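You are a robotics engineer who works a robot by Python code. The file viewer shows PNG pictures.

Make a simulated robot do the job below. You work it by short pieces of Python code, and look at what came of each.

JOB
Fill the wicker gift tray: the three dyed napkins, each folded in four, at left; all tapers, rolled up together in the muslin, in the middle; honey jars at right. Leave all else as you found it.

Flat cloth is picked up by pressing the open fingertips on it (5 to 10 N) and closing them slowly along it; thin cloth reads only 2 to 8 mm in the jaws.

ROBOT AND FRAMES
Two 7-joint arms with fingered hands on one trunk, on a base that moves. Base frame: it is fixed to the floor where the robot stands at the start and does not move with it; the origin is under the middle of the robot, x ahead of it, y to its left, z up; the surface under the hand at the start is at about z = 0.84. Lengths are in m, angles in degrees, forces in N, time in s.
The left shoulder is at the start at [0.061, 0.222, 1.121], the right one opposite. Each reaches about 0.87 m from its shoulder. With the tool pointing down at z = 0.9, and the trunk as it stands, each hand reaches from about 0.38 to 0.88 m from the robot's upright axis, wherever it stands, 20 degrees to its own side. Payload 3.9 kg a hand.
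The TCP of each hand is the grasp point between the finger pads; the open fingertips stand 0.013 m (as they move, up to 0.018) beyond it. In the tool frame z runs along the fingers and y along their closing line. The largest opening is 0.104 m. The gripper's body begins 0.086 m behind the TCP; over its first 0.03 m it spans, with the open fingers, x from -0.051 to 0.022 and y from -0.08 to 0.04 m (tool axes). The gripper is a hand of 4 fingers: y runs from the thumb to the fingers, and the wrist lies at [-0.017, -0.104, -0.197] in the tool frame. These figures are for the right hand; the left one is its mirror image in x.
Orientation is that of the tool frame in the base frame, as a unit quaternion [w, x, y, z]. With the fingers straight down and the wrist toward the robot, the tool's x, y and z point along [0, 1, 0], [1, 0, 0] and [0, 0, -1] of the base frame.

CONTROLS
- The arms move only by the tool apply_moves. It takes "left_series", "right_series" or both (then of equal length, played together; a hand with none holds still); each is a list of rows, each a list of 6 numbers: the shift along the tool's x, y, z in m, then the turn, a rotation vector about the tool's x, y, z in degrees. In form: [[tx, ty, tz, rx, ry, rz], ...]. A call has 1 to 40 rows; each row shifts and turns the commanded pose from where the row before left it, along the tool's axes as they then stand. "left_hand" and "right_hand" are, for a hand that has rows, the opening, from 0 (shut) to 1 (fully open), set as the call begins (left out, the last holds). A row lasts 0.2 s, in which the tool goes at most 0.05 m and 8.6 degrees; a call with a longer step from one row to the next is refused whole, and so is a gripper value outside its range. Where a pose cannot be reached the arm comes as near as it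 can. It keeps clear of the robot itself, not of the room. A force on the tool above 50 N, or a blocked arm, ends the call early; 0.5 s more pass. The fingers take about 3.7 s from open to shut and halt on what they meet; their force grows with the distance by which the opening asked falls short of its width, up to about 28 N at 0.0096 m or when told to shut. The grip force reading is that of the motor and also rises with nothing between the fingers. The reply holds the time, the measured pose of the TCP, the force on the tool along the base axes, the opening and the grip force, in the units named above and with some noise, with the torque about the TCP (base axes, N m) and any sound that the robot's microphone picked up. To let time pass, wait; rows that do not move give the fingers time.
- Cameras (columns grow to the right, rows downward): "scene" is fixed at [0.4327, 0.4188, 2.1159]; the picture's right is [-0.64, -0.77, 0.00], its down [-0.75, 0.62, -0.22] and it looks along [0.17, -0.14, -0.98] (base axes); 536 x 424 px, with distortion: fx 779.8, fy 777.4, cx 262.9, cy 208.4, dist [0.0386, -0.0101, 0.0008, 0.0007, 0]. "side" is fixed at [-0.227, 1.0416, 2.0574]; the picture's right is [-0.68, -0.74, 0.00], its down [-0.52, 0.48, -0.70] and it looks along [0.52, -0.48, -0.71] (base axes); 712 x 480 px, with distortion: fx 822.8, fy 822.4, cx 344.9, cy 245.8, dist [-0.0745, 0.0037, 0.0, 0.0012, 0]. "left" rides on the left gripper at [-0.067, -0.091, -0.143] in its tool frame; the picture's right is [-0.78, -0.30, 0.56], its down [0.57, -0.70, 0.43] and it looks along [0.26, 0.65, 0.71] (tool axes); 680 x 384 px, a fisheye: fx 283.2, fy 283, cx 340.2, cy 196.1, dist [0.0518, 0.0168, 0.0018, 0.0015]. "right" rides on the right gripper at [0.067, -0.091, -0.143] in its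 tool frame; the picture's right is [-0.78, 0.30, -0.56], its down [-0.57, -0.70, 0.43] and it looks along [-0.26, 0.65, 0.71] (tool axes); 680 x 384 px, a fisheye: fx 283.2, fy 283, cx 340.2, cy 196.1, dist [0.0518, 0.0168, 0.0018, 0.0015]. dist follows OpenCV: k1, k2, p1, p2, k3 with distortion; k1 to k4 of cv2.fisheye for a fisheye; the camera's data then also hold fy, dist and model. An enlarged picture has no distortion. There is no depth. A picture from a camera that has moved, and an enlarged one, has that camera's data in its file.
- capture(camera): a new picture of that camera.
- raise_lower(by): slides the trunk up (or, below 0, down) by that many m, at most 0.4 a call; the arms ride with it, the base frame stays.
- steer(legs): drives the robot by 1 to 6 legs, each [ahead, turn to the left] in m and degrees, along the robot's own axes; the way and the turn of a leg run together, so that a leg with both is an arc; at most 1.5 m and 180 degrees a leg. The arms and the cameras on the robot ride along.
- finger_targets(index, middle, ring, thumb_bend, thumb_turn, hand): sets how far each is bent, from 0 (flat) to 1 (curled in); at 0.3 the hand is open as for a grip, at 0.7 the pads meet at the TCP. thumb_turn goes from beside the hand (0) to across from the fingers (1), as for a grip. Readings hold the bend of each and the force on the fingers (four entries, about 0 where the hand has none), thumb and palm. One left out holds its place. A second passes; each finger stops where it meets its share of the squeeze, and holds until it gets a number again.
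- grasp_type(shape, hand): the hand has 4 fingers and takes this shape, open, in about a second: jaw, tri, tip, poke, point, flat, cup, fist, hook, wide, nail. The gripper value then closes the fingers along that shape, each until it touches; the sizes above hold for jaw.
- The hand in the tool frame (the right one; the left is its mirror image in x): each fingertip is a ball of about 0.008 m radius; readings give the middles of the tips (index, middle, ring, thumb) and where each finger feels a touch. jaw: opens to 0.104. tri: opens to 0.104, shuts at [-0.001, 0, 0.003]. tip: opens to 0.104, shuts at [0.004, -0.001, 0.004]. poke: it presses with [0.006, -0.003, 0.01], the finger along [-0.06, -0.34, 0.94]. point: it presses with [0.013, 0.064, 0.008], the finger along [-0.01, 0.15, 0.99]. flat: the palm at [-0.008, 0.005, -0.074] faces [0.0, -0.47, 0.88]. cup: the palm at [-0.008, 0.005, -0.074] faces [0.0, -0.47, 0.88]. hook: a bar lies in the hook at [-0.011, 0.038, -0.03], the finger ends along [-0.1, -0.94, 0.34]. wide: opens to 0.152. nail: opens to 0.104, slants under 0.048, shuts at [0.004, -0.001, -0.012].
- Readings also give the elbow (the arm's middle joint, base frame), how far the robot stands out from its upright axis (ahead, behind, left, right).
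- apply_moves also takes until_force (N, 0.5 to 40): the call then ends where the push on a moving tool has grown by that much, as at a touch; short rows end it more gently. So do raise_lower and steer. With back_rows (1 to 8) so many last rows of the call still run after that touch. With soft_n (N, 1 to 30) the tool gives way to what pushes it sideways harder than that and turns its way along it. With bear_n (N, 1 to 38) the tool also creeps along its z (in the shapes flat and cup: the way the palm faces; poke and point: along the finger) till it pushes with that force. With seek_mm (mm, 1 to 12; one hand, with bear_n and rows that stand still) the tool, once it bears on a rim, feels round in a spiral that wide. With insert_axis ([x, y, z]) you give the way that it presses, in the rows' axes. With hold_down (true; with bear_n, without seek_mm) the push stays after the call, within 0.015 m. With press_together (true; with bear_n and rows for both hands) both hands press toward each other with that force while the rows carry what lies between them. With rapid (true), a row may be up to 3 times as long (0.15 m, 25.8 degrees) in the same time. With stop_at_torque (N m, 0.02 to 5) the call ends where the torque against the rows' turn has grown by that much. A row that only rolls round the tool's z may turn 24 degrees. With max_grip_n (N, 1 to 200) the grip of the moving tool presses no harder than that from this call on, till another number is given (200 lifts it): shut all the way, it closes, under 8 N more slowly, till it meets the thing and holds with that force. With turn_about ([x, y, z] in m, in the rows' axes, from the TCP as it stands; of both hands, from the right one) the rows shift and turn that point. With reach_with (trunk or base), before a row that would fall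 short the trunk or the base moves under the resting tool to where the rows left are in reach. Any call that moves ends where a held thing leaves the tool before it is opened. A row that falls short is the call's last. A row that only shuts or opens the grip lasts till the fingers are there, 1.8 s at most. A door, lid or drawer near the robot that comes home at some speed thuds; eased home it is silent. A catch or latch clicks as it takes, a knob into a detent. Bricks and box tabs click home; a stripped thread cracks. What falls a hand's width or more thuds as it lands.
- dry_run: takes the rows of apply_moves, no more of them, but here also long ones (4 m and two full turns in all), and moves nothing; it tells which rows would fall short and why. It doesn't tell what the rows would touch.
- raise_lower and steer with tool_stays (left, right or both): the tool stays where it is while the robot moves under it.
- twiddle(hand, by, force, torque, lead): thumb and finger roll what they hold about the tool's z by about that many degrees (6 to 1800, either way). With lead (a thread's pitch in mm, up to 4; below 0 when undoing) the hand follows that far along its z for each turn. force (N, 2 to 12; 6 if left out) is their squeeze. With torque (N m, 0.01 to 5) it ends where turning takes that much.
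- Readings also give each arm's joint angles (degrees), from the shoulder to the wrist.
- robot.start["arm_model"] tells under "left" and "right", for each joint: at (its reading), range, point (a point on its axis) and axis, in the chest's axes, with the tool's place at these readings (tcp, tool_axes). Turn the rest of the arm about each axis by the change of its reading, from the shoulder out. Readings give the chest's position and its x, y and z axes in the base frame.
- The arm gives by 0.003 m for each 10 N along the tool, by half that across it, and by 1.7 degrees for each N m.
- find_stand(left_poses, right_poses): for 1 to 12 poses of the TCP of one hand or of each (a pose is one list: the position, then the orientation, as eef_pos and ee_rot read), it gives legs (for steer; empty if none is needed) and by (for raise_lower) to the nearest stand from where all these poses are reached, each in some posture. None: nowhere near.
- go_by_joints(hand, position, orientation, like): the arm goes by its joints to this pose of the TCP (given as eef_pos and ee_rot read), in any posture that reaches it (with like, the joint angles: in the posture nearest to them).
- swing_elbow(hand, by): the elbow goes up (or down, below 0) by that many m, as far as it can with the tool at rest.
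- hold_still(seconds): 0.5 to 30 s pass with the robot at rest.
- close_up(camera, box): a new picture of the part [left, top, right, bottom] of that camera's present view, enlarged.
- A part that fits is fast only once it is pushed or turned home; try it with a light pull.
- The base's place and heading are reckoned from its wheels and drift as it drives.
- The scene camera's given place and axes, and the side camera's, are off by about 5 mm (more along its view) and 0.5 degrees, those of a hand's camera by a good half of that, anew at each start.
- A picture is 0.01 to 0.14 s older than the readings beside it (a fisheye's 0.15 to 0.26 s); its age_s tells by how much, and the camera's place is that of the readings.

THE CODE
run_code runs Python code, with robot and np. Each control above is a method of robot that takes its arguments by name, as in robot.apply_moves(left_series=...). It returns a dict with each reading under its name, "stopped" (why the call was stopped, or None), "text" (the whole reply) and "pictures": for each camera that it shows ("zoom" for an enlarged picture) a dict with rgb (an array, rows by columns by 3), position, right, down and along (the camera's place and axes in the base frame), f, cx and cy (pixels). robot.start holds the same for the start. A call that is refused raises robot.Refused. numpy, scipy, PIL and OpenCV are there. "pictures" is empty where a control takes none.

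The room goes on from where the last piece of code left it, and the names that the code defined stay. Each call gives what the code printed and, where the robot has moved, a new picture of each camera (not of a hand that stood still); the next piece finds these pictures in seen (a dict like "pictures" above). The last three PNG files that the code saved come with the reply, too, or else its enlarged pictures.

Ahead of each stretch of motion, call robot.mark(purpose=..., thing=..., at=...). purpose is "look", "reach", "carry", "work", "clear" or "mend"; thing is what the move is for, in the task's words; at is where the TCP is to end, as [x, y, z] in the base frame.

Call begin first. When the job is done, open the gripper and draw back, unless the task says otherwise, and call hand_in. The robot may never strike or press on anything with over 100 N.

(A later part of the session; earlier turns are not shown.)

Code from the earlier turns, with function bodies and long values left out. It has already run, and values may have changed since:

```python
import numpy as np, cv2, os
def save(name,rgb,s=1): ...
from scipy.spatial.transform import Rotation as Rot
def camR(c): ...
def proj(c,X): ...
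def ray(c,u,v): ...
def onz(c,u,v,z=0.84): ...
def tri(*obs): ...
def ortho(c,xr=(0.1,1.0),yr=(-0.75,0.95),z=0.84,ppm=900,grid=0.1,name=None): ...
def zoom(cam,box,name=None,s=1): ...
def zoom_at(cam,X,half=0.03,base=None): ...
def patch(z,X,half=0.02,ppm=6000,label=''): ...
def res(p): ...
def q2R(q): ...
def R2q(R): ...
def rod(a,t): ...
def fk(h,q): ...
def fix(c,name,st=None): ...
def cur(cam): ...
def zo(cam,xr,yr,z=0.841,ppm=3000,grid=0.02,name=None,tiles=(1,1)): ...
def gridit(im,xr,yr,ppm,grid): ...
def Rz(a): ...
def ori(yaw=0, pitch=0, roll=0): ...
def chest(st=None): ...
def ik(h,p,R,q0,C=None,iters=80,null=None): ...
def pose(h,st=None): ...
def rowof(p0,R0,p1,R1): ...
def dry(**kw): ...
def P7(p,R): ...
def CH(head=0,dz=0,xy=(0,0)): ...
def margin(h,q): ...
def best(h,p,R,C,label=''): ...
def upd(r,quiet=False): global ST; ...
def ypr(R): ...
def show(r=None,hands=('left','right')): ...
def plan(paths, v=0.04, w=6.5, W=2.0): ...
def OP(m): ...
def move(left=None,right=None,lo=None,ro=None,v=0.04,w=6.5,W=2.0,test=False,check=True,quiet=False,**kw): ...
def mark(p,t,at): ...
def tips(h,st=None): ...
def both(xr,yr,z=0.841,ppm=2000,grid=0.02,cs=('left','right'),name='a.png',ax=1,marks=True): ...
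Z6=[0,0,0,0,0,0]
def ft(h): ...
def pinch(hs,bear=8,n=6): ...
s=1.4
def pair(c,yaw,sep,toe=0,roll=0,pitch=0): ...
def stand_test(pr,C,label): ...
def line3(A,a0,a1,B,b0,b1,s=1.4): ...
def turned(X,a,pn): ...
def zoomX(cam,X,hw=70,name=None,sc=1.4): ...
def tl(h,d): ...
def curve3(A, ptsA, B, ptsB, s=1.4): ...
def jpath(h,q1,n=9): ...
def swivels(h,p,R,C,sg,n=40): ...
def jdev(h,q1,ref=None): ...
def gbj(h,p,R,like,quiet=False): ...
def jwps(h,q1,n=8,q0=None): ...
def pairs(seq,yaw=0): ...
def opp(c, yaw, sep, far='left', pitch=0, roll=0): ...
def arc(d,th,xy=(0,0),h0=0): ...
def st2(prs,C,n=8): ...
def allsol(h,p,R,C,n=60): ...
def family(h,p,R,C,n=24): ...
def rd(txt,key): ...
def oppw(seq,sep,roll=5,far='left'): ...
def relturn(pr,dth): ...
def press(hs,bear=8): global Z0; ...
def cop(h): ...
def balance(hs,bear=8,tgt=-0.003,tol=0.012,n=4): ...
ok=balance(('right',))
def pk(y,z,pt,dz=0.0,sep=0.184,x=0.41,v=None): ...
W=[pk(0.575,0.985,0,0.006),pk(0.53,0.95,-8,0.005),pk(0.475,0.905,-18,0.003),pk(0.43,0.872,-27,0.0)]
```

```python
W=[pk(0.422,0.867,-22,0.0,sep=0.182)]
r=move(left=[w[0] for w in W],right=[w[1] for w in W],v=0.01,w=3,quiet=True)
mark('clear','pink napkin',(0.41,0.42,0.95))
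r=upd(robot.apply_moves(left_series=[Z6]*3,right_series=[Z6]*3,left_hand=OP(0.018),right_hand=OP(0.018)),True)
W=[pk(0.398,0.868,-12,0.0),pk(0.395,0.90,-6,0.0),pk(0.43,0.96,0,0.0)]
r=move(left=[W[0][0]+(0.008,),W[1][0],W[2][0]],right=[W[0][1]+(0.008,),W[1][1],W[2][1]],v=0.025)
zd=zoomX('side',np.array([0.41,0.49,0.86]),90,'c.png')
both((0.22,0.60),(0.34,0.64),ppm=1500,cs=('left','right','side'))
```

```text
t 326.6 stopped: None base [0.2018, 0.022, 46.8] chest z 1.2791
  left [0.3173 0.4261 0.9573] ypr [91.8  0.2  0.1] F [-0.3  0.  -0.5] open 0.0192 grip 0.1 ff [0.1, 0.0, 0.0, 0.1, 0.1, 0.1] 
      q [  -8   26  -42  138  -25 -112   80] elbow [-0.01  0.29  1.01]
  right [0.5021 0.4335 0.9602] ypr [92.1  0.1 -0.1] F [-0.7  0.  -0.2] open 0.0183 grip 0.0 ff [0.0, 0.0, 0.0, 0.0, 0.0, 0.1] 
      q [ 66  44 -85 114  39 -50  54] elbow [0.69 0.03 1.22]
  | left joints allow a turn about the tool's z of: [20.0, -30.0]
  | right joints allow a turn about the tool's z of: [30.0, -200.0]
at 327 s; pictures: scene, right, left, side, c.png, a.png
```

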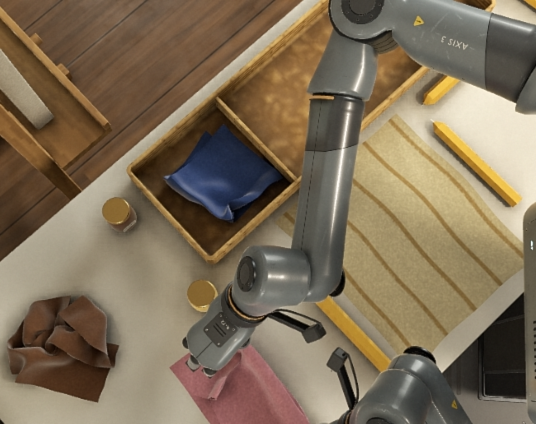

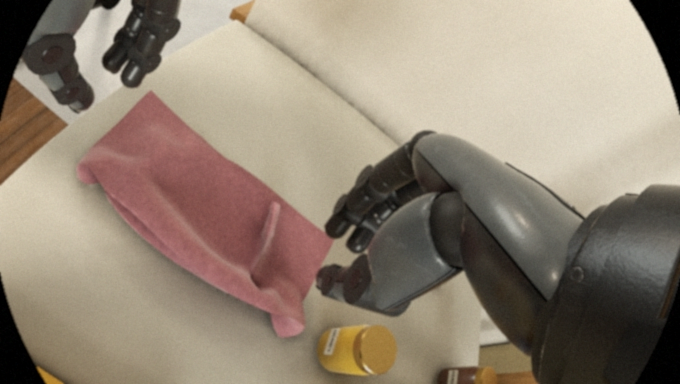

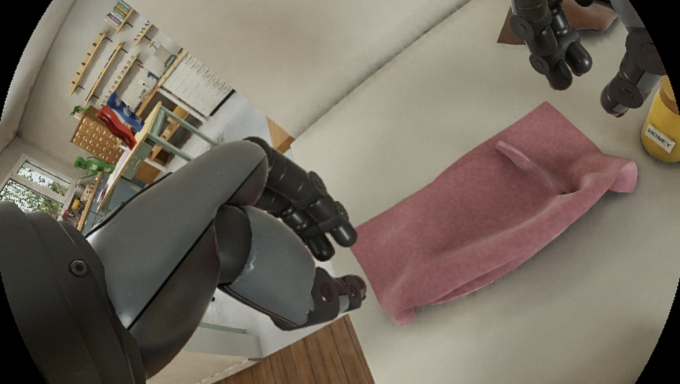

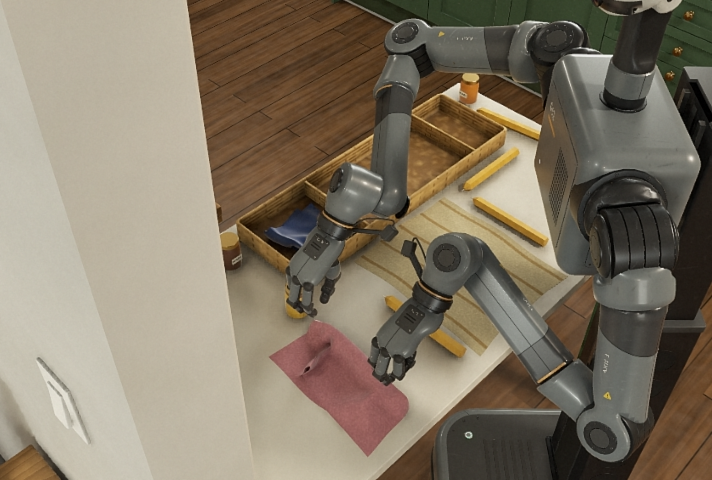

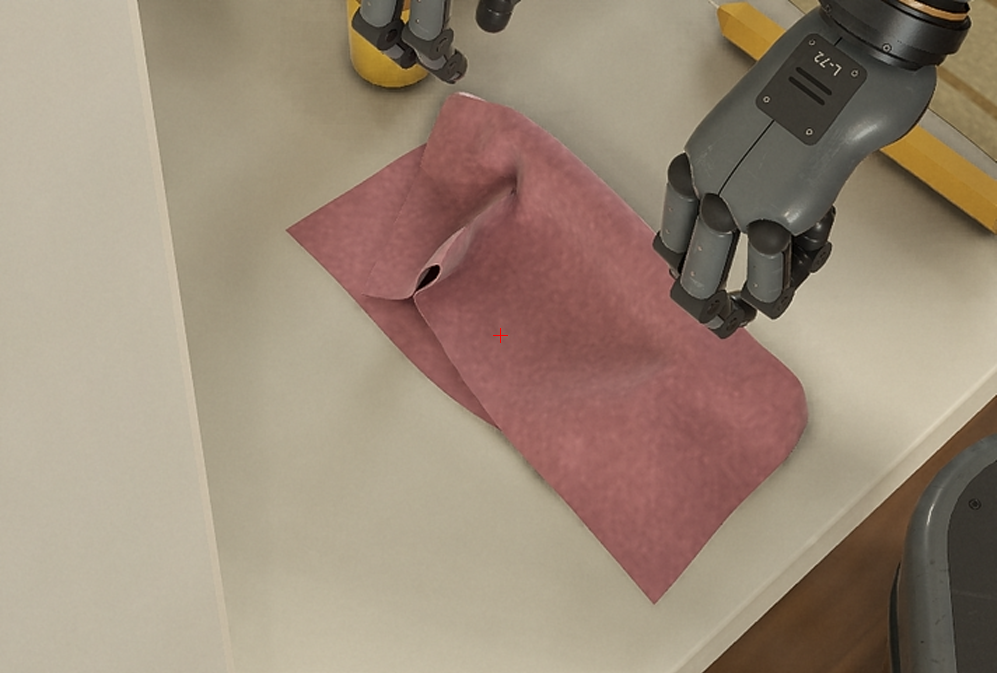

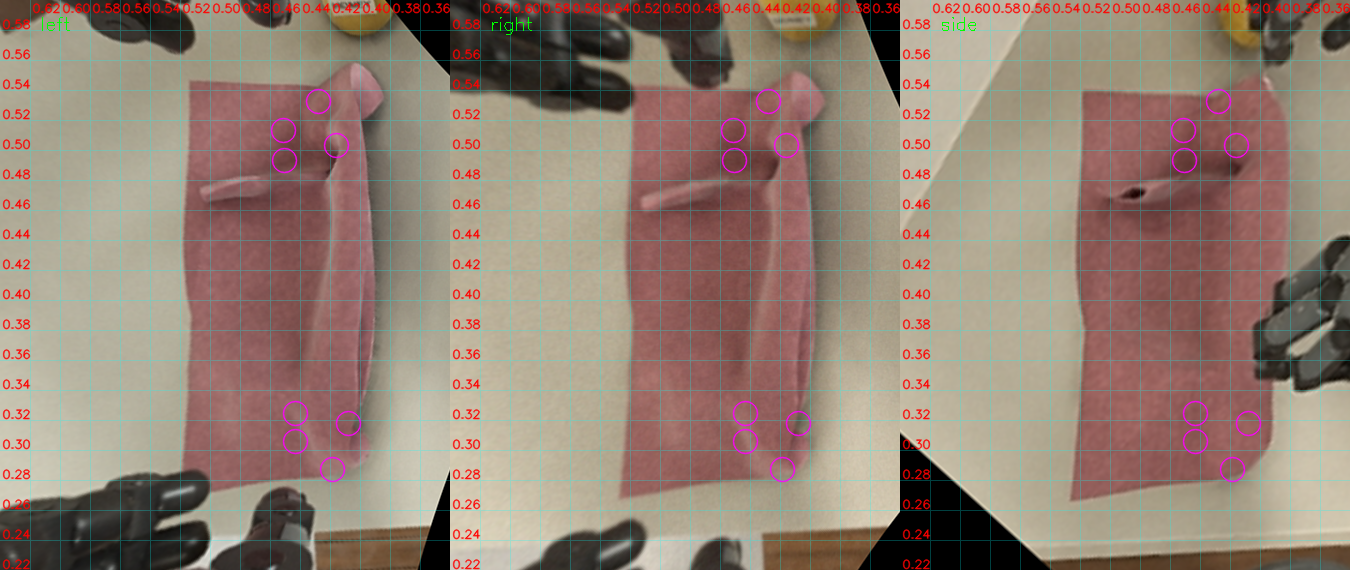

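```python
seq=[((0.409,0.445,0.95),0.16,3,dict(yaw=60,toe=4)),((0.408,0.452,0.93),0.11,7,dict(yaw=25,toe=10)),((0.408,0.453,0.90),0.085,9,dict(yaw=2,toe=14))]
mark('reach','centre line of the half-folded pink napkin',(0.408,0.453,0.86))
ok=move(**pairs(seq),test=True)
if ok:
    r=move(**pairs(seq),lo=0.032,ro=0.032,v=0.035,check=False)
    both((0.24,0.58),(0.34,0.60),ppm=1700,cs=('left','right','side'))
```

```text
19 rows; every row is in reach
t 330.9 stopped: None base [0.2018, 0.022, 46.8] chest z 1.2786
  left [0.407  0.4962 0.8997] ypr [-12.   -0.   -8.9] F [-0.4  0.1 -0.5] open 0.0318 grip 0.0 ff [0.0, 0.0, 0.0, 0.0, 0.1, 0.0] 
      q [ 11  47 -23 113  70 -68 -23] elbow [-0.01  0.42  1.08]
  right [0.4095 0.4113 0.9   ] ypr [16.2  0.1  8.9] F [-0.1 -0.1 -0.2] open 0.0315 grip 0.1 ff [0.1, 0.0, 0.0, 0.1, 0.1, 0.0] 
      q [  48   12  -85  102   12 -106  128] elbow [0.56 0.09 1.09]
  | left joints allow a turn about the tool's z of: [170.0, -20.0]
  | right joints allow a turn about the tool's z of: [40.0, -240.0]
at 331 s; pictures: scene, right, left, side, a.png
```

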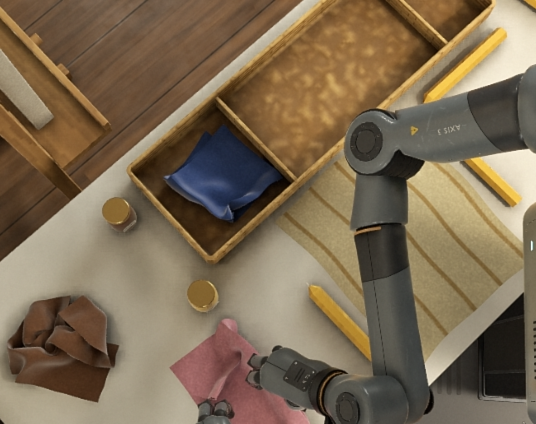

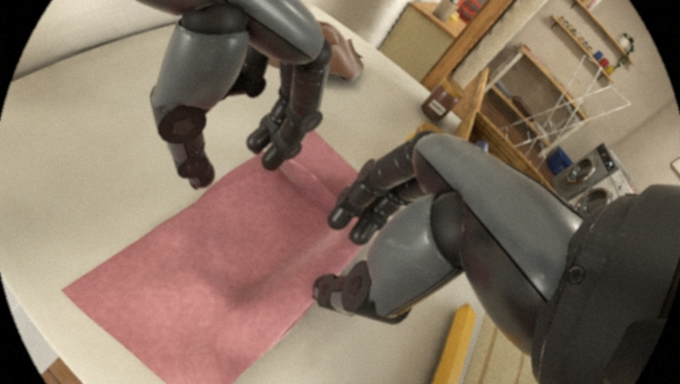

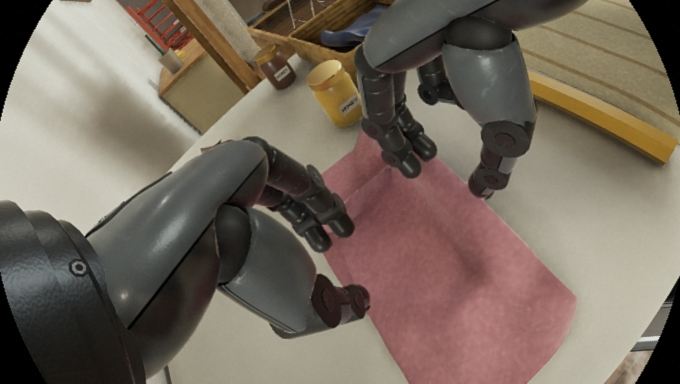

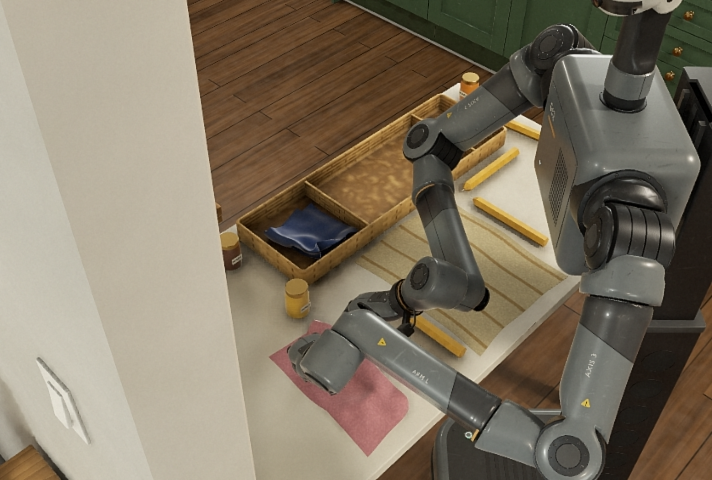

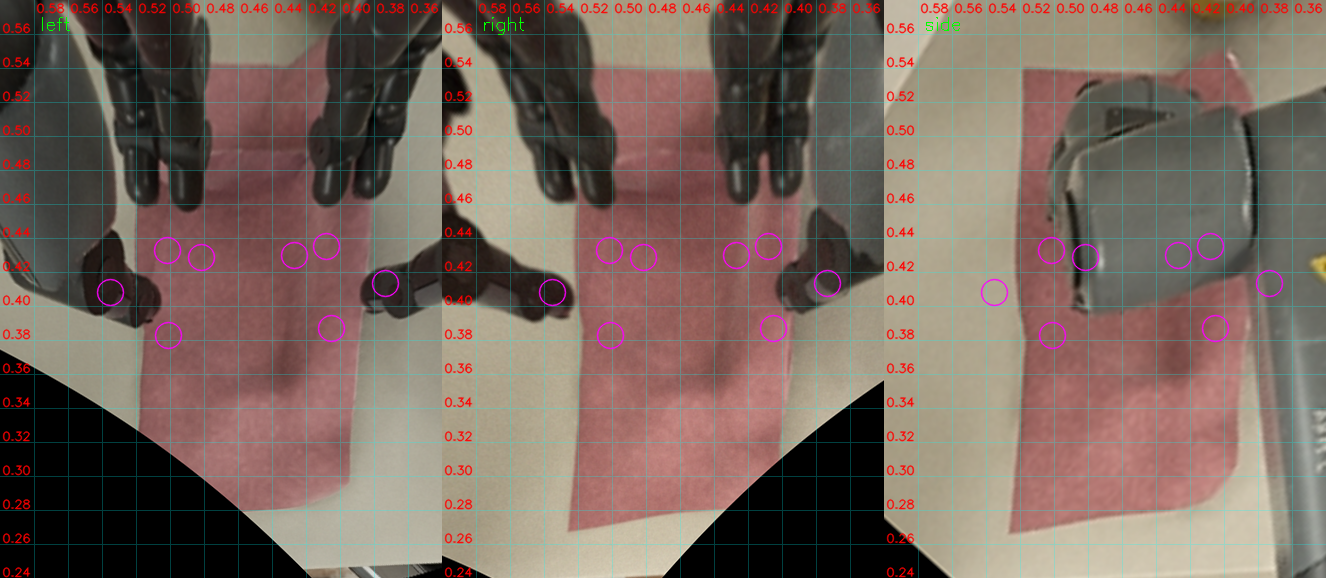

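```python
r=move(left=[((0.405,0.495,0.861),ori(-12,0.3,-9))],right=[((0.413,0.412,0.864),ori(16,0,9))],v=0.018,quiet=True)
mark('work','pinch the pink napkin for its second fold',(0.409,0.453,0.856))
press(('left','right')); show(None); ok=balance(('left','right')); print(ok)
if ok: pinch(('left','right'))
```

```text
t 333.6 stopped: None base [0.2019, 0.022, 46.8] chest z 1.2788
  left [0.4071 0.4924 0.8536] ypr [-12.   -0.3  -8.9] F [0.6 1.1 8.2] open 0.0324 grip 0.1 ff [0.0, 0.0, 0.1, 0.1, 0.0, 0.1] 
      q [  9  44 -26 108  68 -64 -27] elbow [-0.    0.41  1.07]
  right [0.4127 0.4129 0.8557] ypr [15.7 -0.4  9.1] F [ 0.7 -0.6  6.6] open 0.0321 grip 0.1 ff [0.1, 0.0, 0.1, 0.1, 0.1, 0.0] 
      q [  46   10  -88   95   10 -100  131] elbow [0.56 0.08 1.08]
  | left joints allow a turn about the tool's z of: [170.0, -20.0]
  | right joints allow a turn about the tool's z of: [40.0, -250.0]
cop {'left': 0.0184, 'right': 0.0146} [np.float64(-0.3), np.float64(-0.4)]
cop {'left': 0.0222, 'right': 0.0162} [np.float64(-0.9), np.float64(-1.0)]
cop {'left': 0.0201, 'right': 0.0161} [np.float64(-1.6), np.float64(-0.9)]
cop {'left': 0.015, 'right': 0.0169} [np.float64(-2.1), np.float64(-1.4)]
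cop {'left': -0.0212, 'right': 0.0092} [np.float64(-2.0), np.float64(-1.8)]
False
at 337 s; pictures: scene, right, left, side
```

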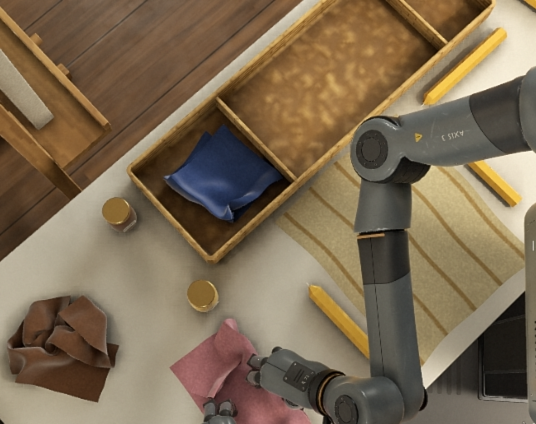

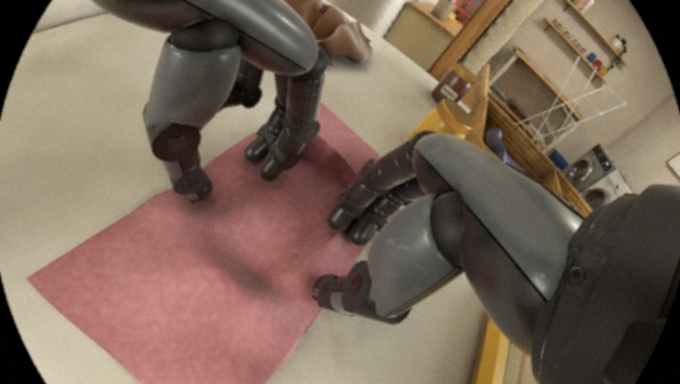

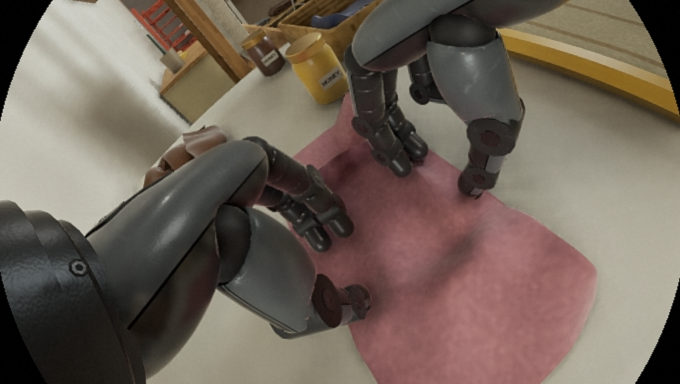

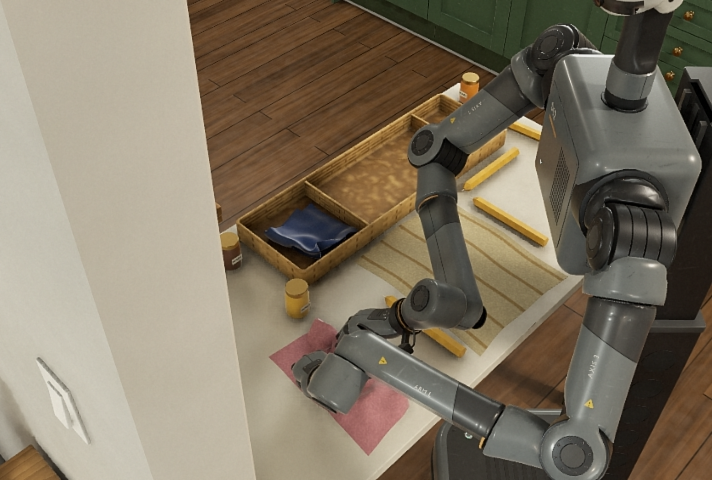

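```python
upd(robot.apply_moves(left_series=[[0,0,0,0.25,0,0],Z6,Z6],right_series=[[0,0,0,-0.12,0,0],Z6,Z6],bear_n=8),True); cs=[cop(h) for h in('left','right')]; print(cs)
if all(abs(c)<0.017 for c in cs):
    pinch(('left','right'))
    mark('work','second fold of the pink napkin',(0.409,0.453,1.05))
    r=move(left=[((0.406,0.493,0.905),ori(-12,0,-9))],right=[((0.412,0.413,0.907),ori(16,0,9))],v=0.014)
    zr=zoomX('right',np.array([0.41,0.46,0.87]),120,'a.png'); zl=zoomX('left',np.array([0.41,0.45,0.87]),120,'b.png'); zd=zoomX('side',np.array([0.41,0.46,0.86]),70,'c.png')
```

```text
[np.float64(-0.002232029452440899), np.float64(0.009668171127504212)]
t 341.5 stopped: None base [0.2018, 0.022, 46.8] chest z 1.2788
  left [0.4051 0.4907 0.8529] ypr [-11.7  -1.8  -9.2] F [-2.2 -1.8  8.9] open 0.0 grip 27.9 ff [0.0, 0.1, 0.0, 0.0, 0.0, 0.1] 
      q [  8  44 -25 108  69 -62 -29] elbow [-0.01  0.41  1.07]
  right [0.4115 0.4136 0.8541] ypr [15.9 -1.6  9.5] F [0.3 1.9 9.1] open 0.0 grip 27.8 ff [0.0, 0.0, 0.1, 0.0, 0.1, 0.1] 
      q [  46   10  -89   94    9 -100  131] elbow [0.56 0.08 1.08]
  | left joints allow a turn about the tool's z of: [170.0, -20.0]
  | right joints allow a turn about the tool's z of: [40.0, -250.0]
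[[-0.0069, 0.0062, 0.0046], [0.0114, 0.0085, 0.0021], [0.0295, -0.0053, -0.0633], [0.0008, -0.0059, 0.0019]]
[[0.0069, 0.0036, 0.0055], [-0.0111, 0.0078, 0.0003], [-0.0302, -0.0056, -0.0642], [-0.002, -0.0052, 0.001]]
t 343.2 stopped: None base [0.2018, 0.022, 46.8] chest z 1.2794
  left [0.4058 0.4927 0.8999] ypr [-11.9   0.2  -9.2] F [-0.1 -3.1 -0.4] open 0.0 grip 28.7 ff [0.0, 0.0, 0.1, 0.1, 0.0, 0.0] 
      q [ 10  47 -23 114  70 -68 -22] elbow [-0.01  0.42  1.08]
  right [0.4134 0.4147 0.9027] ypr [15.7 -0.   8.5] F [-0.7  3.4 -0.4] open 0.0 grip 28.0 ff [0.0, 0.0, 0.1, 0.0, 0.1, 0.1] 
      q [  48   11  -84  101   12 -106  128] elbow [0.56 0.09 1.09]
  | left joints allow a turn about the tool's z of: [170.0, -20.0]
  | right joints allow a turn about the tool's z of: [40.0, -230.0]
at 343 s; pictures: scene, right, left, side, a.png, b.png, c.png
```

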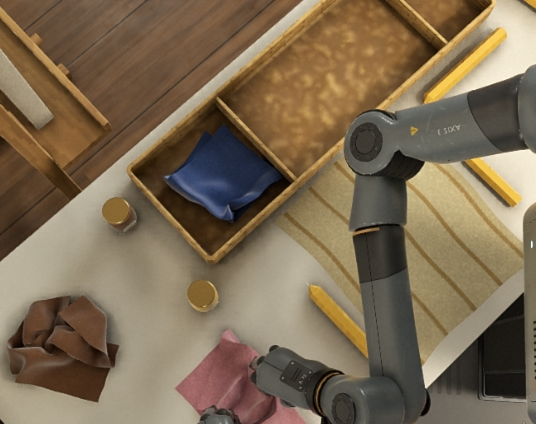

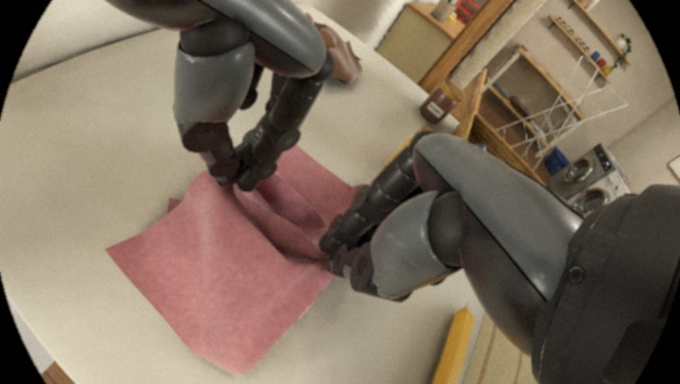

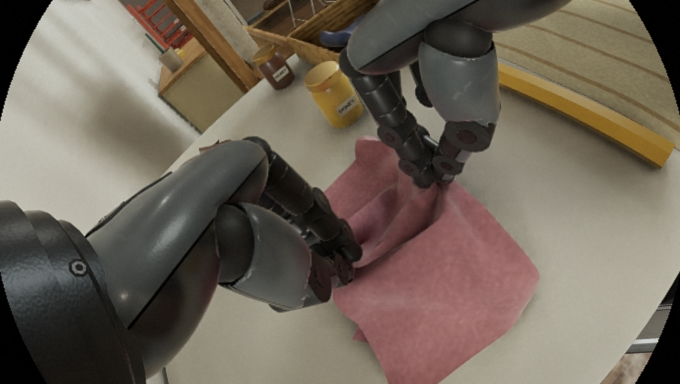

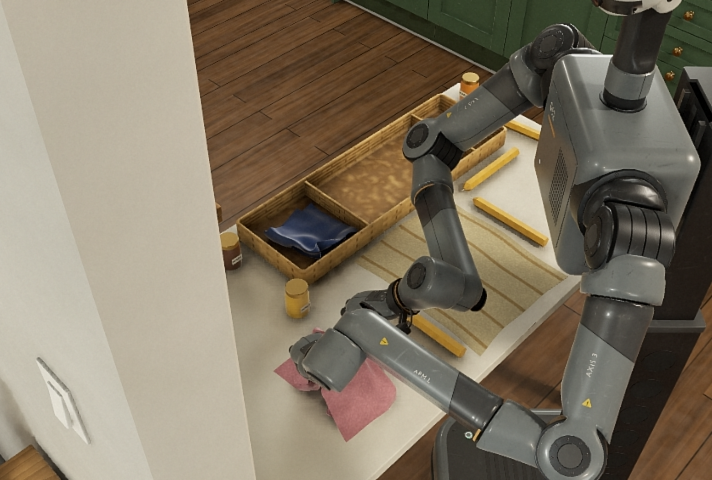

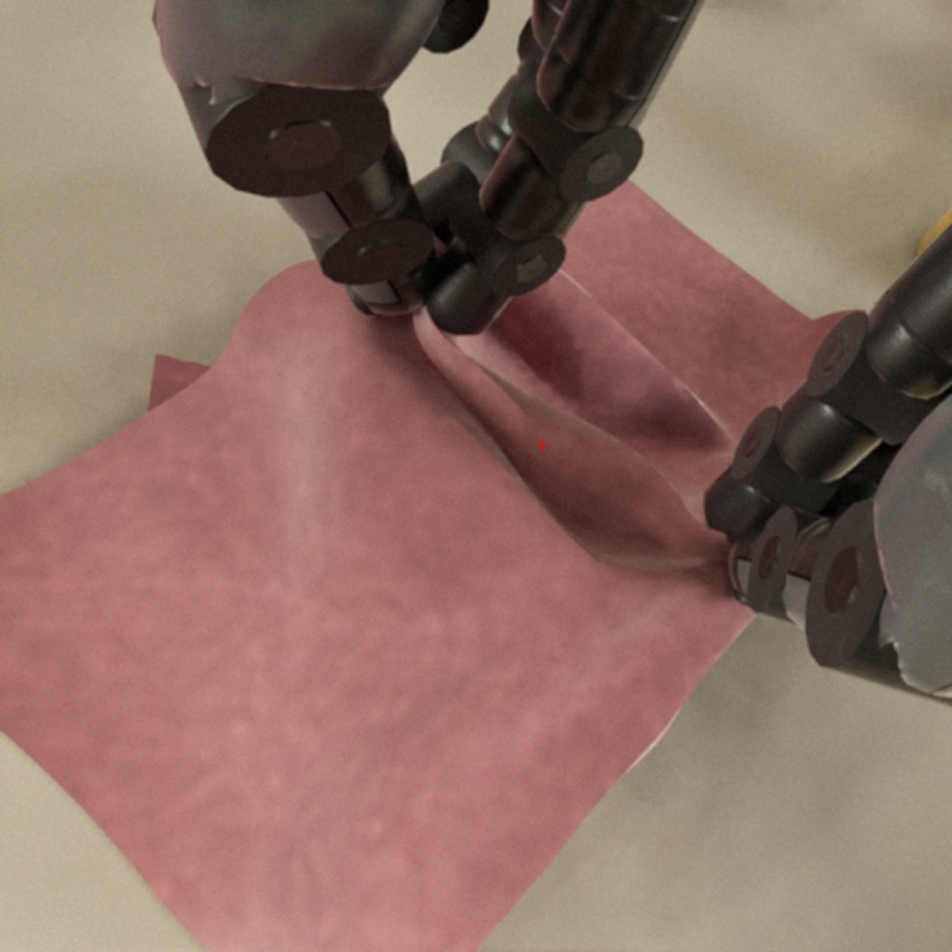

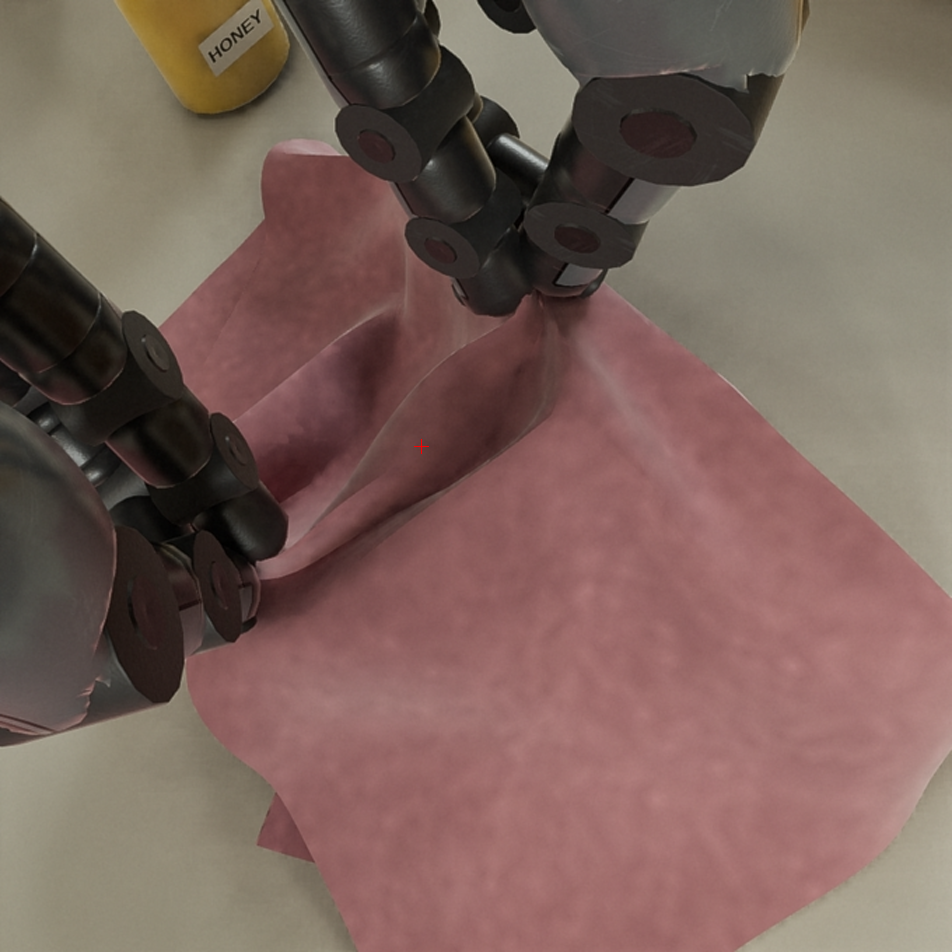

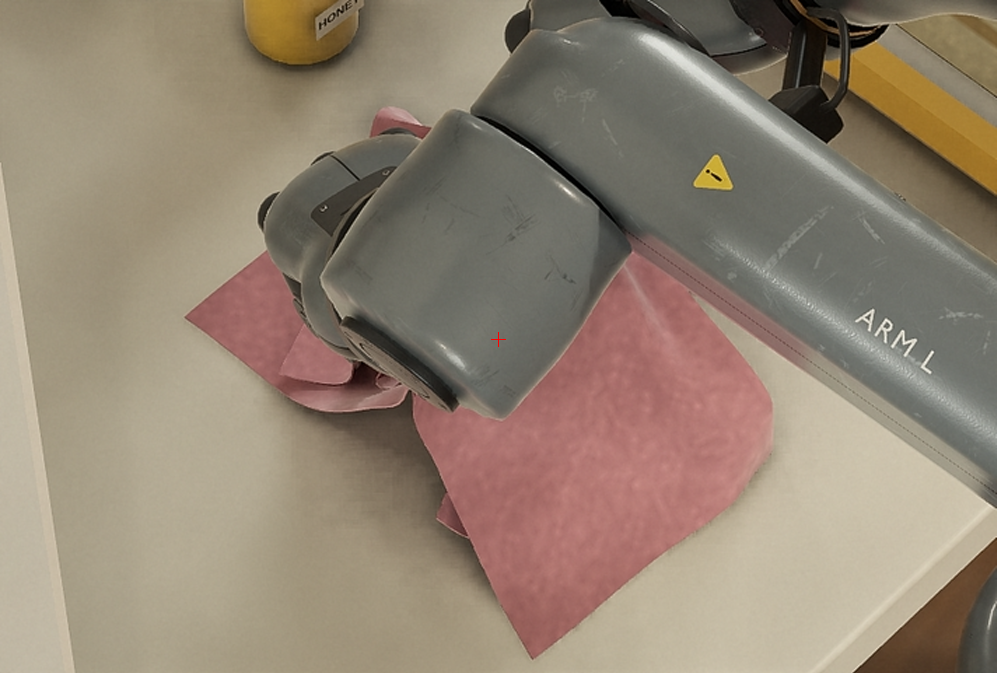

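```python
r=move(left=[((0.407,0.4915,1.03),ori(-12,0,-9))],right=[((0.412,0.4145,1.032),ori(16,0,9))],v=0.022)
zr=zoomX('right',np.array([0.41,0.46,0.96]),120,'a.png'); zl=zoomX('left',np.array([0.41,0.45,0.96]),120,'b.png'); zd=zoomX('side',np.array([0.41,0.46,0.95]),70,'c.png')
```

```text
t 345.2 stopped: None base [0.2018, 0.022, 46.8] chest z 1.2791
  left [0.4062 0.4924 1.0303] ypr [-12.    0.1  -8.6] F [-0.3 -1.9 -0.5] open 0.0 grip 28.0 ff [0.0, 0.1, 0.0, 0.0, 0.0, 0.0] 
      q [ 17  53 -13 124  79 -79 -11] elbow [-0.    0.45  1.12]
  right [0.4112 0.4136 1.0319] ypr [15.8  0.1  9.3] F [-0.5  1.6 -0.1] open 0.0 grip 28.2 ff [0.0, 0.1, 0.0, 0.0, 0.1, 0.0] 
      q [  69   17  -79  116   37 -115  137] elbow [0.61 0.14 1.19]
  | left joints allow a turn about the tool's z of: [180.0, -10.0]
  | right joints allow a turn about the tool's z of: [30.0, -120.0]
at 346 s; pictures: scene, right, left, side, a.png, b.png, c.png
```

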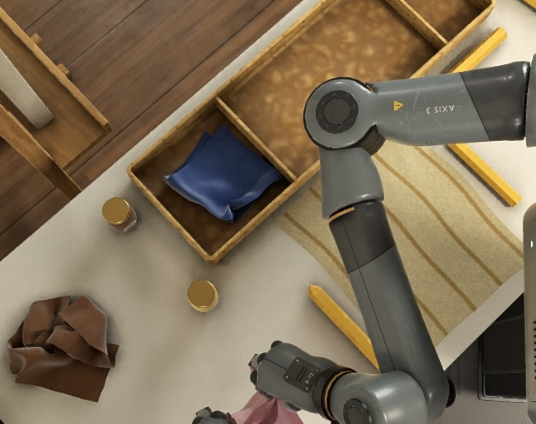

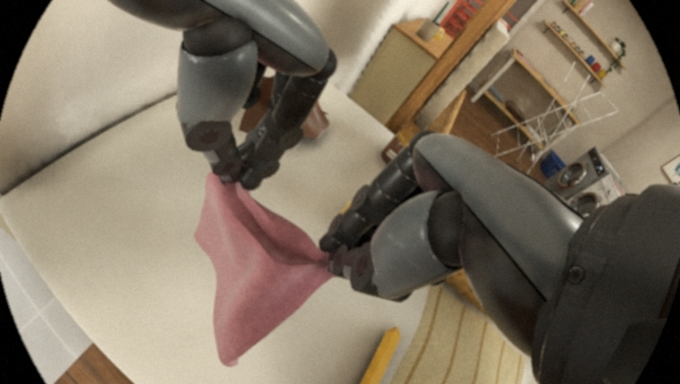

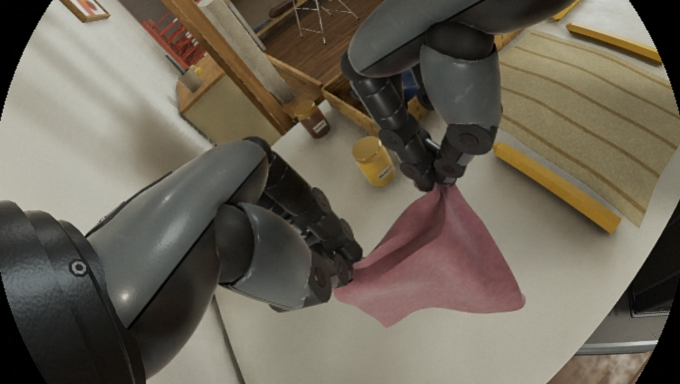

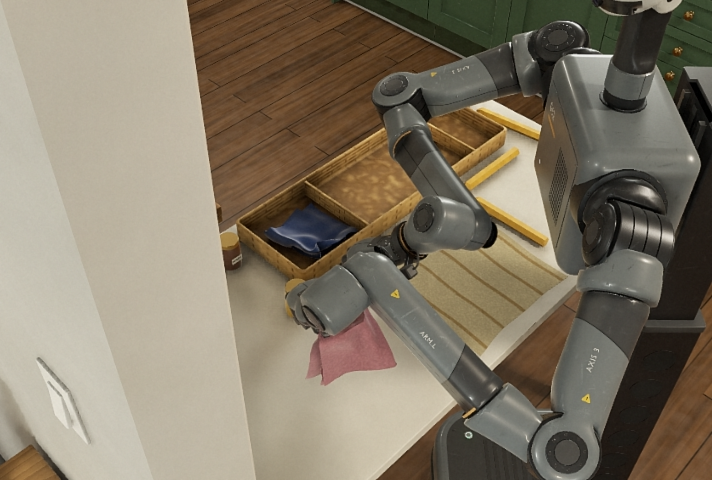

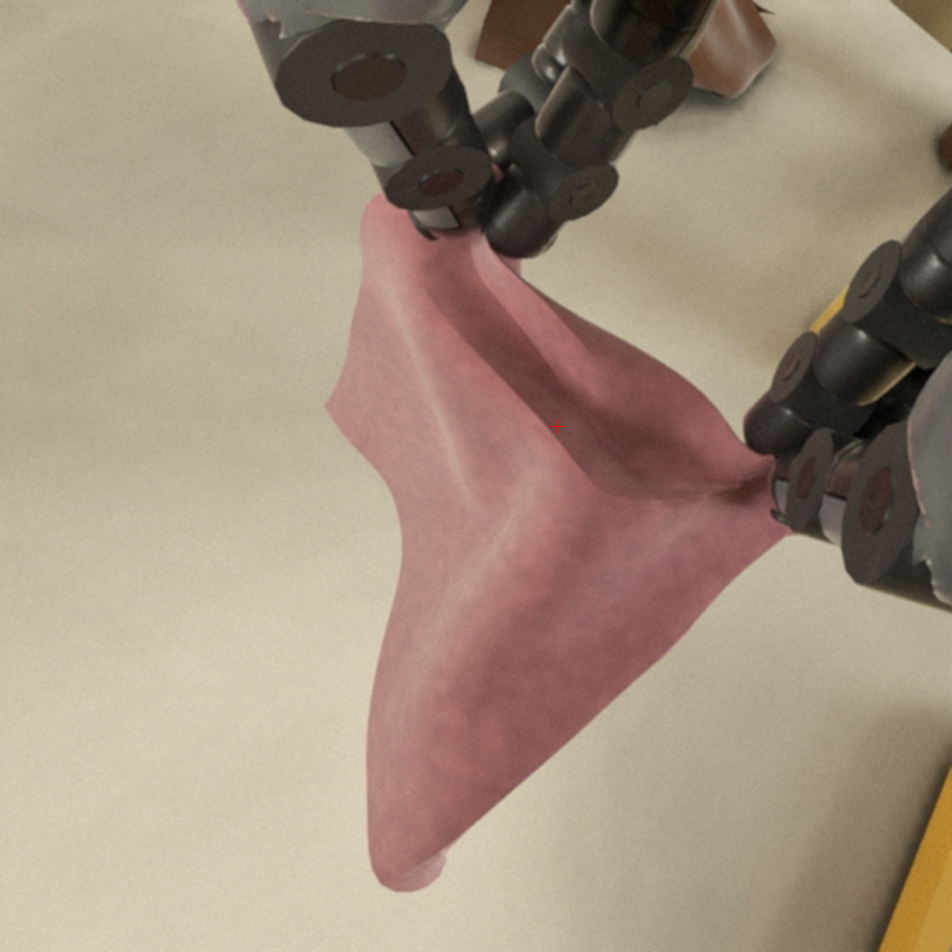

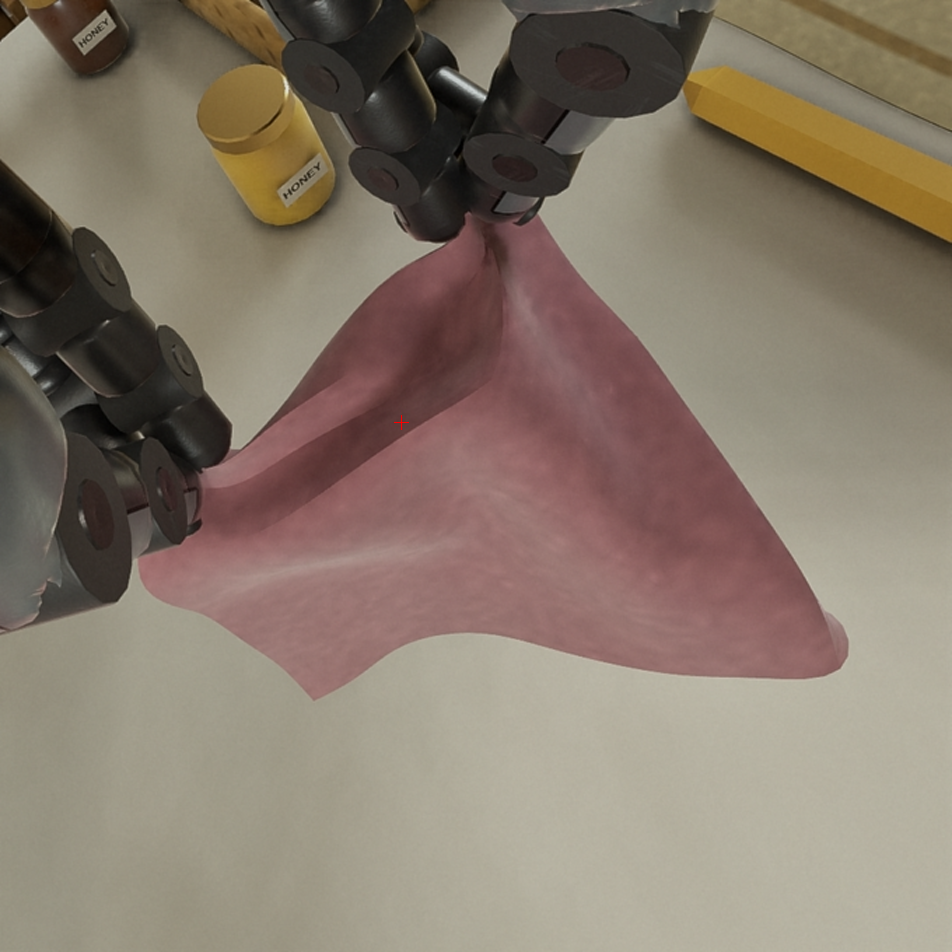

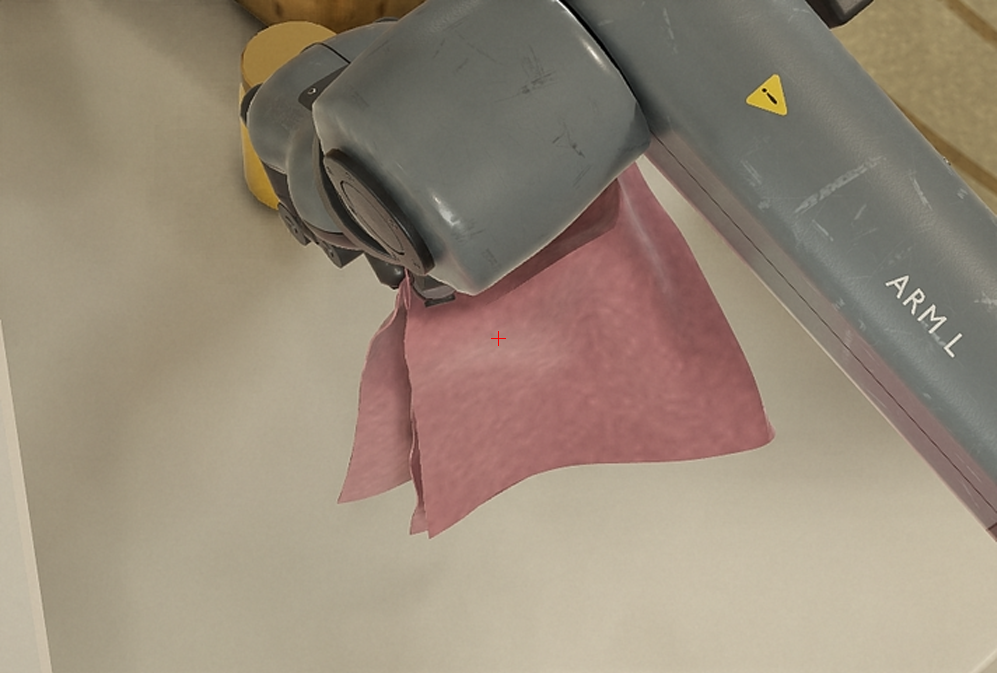

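```python
print('flare',tri((zl,840/s,660/s),(zr,405/s,885/s),(zd,772/s,435/s)))
E=pair((0.775,0.268,0.893),2.5,0.076,15,10,25)
for head in (15,22,28): print(head,st2([pair((0.57,0.268,1.0),2.5,0.076,15,10,0),E],CH(head,0.16,(0.2,0.022))))
mark('carry','folded pink napkin to the left compartment',(0.775,0.268,0.893))
ok=move(**pairs([((0.425,0.435,1.075),0.076,9.5,dict(yaw=27,toe=14.5))]),test=True)
```

```text
flare (array([0.3202, 0.4133, 0.9401]), [0.0018, 0.0018, 0.0008])
15 l   6 r  19 | l  48 r  36 |
22 l   9 r  19 | l  49 r  51 |
28 l  12 r  13 | l  36 r  42 |
6 rows; every row is in reach
at 346 s; pictures: scene, side
```

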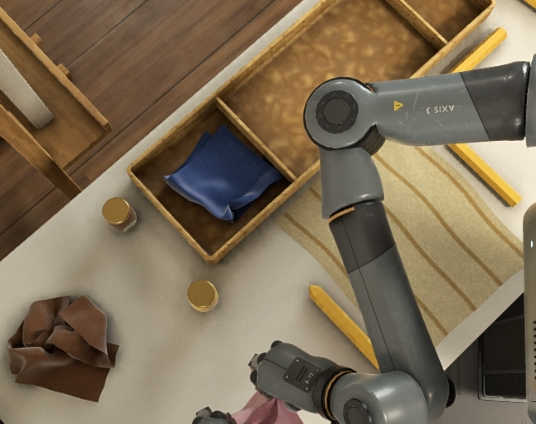

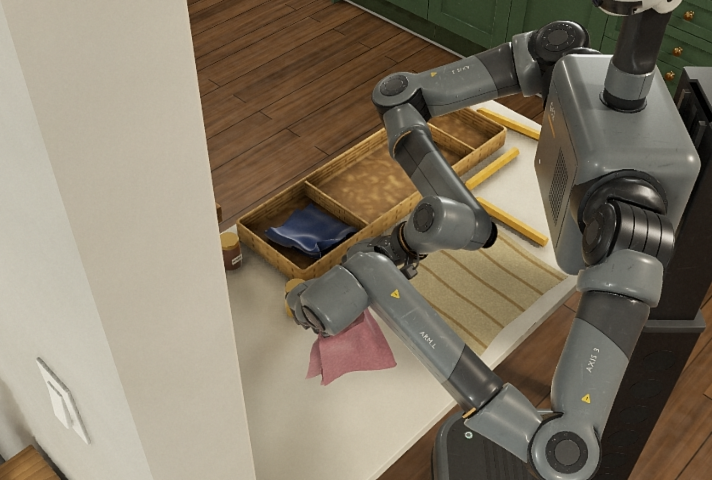

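```python
def pairR(c,yaw,pitch,sep,toe,roll):
    c=np.array(c,float); d=Rz(yaw)@np.array([0,1.,0]); Q=Rz(yaw)@Rot.from_euler('y',pitch,degrees=True).as_matrix()
    return {'left':(c+d*sep/2,Q@ori(-toe,0,-roll)),'right':(c-d*sep/2,Q@ori(toe,0,roll))}
def prs(seq,sep,toe,roll):
    L=[];R=[]
    for it in seq:
        o=pairR(it[0],it[1],it[2],sep,toe,roll); v=tuple(it[3:4]); L.append(o['left']+v); R.append(o['right']+v)
    return dict(left=L,right=R)
r=move(**prs([((0.43,0.43,1.07),25,8)],0.076,14.5,9.5),v=0.025,quiet=True)
r=upd(robot.steer(legs=[[0,-25]]),True); show(None)
r=move(**prs([((0.585,0.27,1.055),2.5,12)],0.076,14.5,9.5),v=0.025)
zs=zoomX('scene',np.array([0.62,0.27,0.95]),90,'b.png'); zd=zoomX('side',np.array([0.60,0.27,0.95]),80,'c.png')
both((0.58,0.87),(0.10,0.42),z=0.888,ppm=1500,cs=('scene','left','right'))
```

```text
t 350.1 stopped: None base [0.2012, 0.0225, 21.8] chest z 1.2787
  left [0.5817 0.333  1.0701] ypr [-14.5   7.7 -11.6] F [-0.5 -0.4 -0.2] open 0.0 grip 28.6 ff [0.1, 0.0, 0.0, 0.0, 0.0, 0.1] 
      q [ 22  53 -17 132  68 -86  24] elbow [0.21 0.5  1.13]
  right [0.5811 0.2571 1.0693] ypr [14.7  7.7 11.1] F [-0.2  1.1 -0.5] open 0.0 grip 27.4 ff [0.0, 0.0, 0.0, 0.0, 0.0, 0.1] 
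      q [ 73  39 -75 130  48 -92 115] elbow [ 0.65 -0.14  1.25]
t 351.9 stopped: None base [0.2012, 0.0225, 21.8] chest z 1.2789
  left [0.5838 0.307  1.0552] ypr [-12.2  11.6 -12.5] F [-0.5 -0.4 -0.4] open 0.0 grip 28.1 ff [0.1, 0.0, 0.1, 0.1, 0.0, 0.0] 
      q [ 25  51 -23 132  65 -88  30] elbow [0.23 0.5  1.12]
  right [0.5861 0.2313 1.0555] ypr [17.5 11.6 12.7] F [-0.5  0.9 -0.3] open 0.0 grip 28.1 ff [0.0, 0.0, 0.0, 0.1, 0.0, 0.0] 
      q [ 68  46 -73 133  49 -86 110] elbow [ 0.65 -0.18  1.24]
  | left joints allow a turn about the tool's z of: [200.0, -30.0]
  | right joints allow a turn about the tool's z of: [60.0, -260.0]
at 353 s; pictures: scene, right, left, side, b.png, c.png, a.png
```

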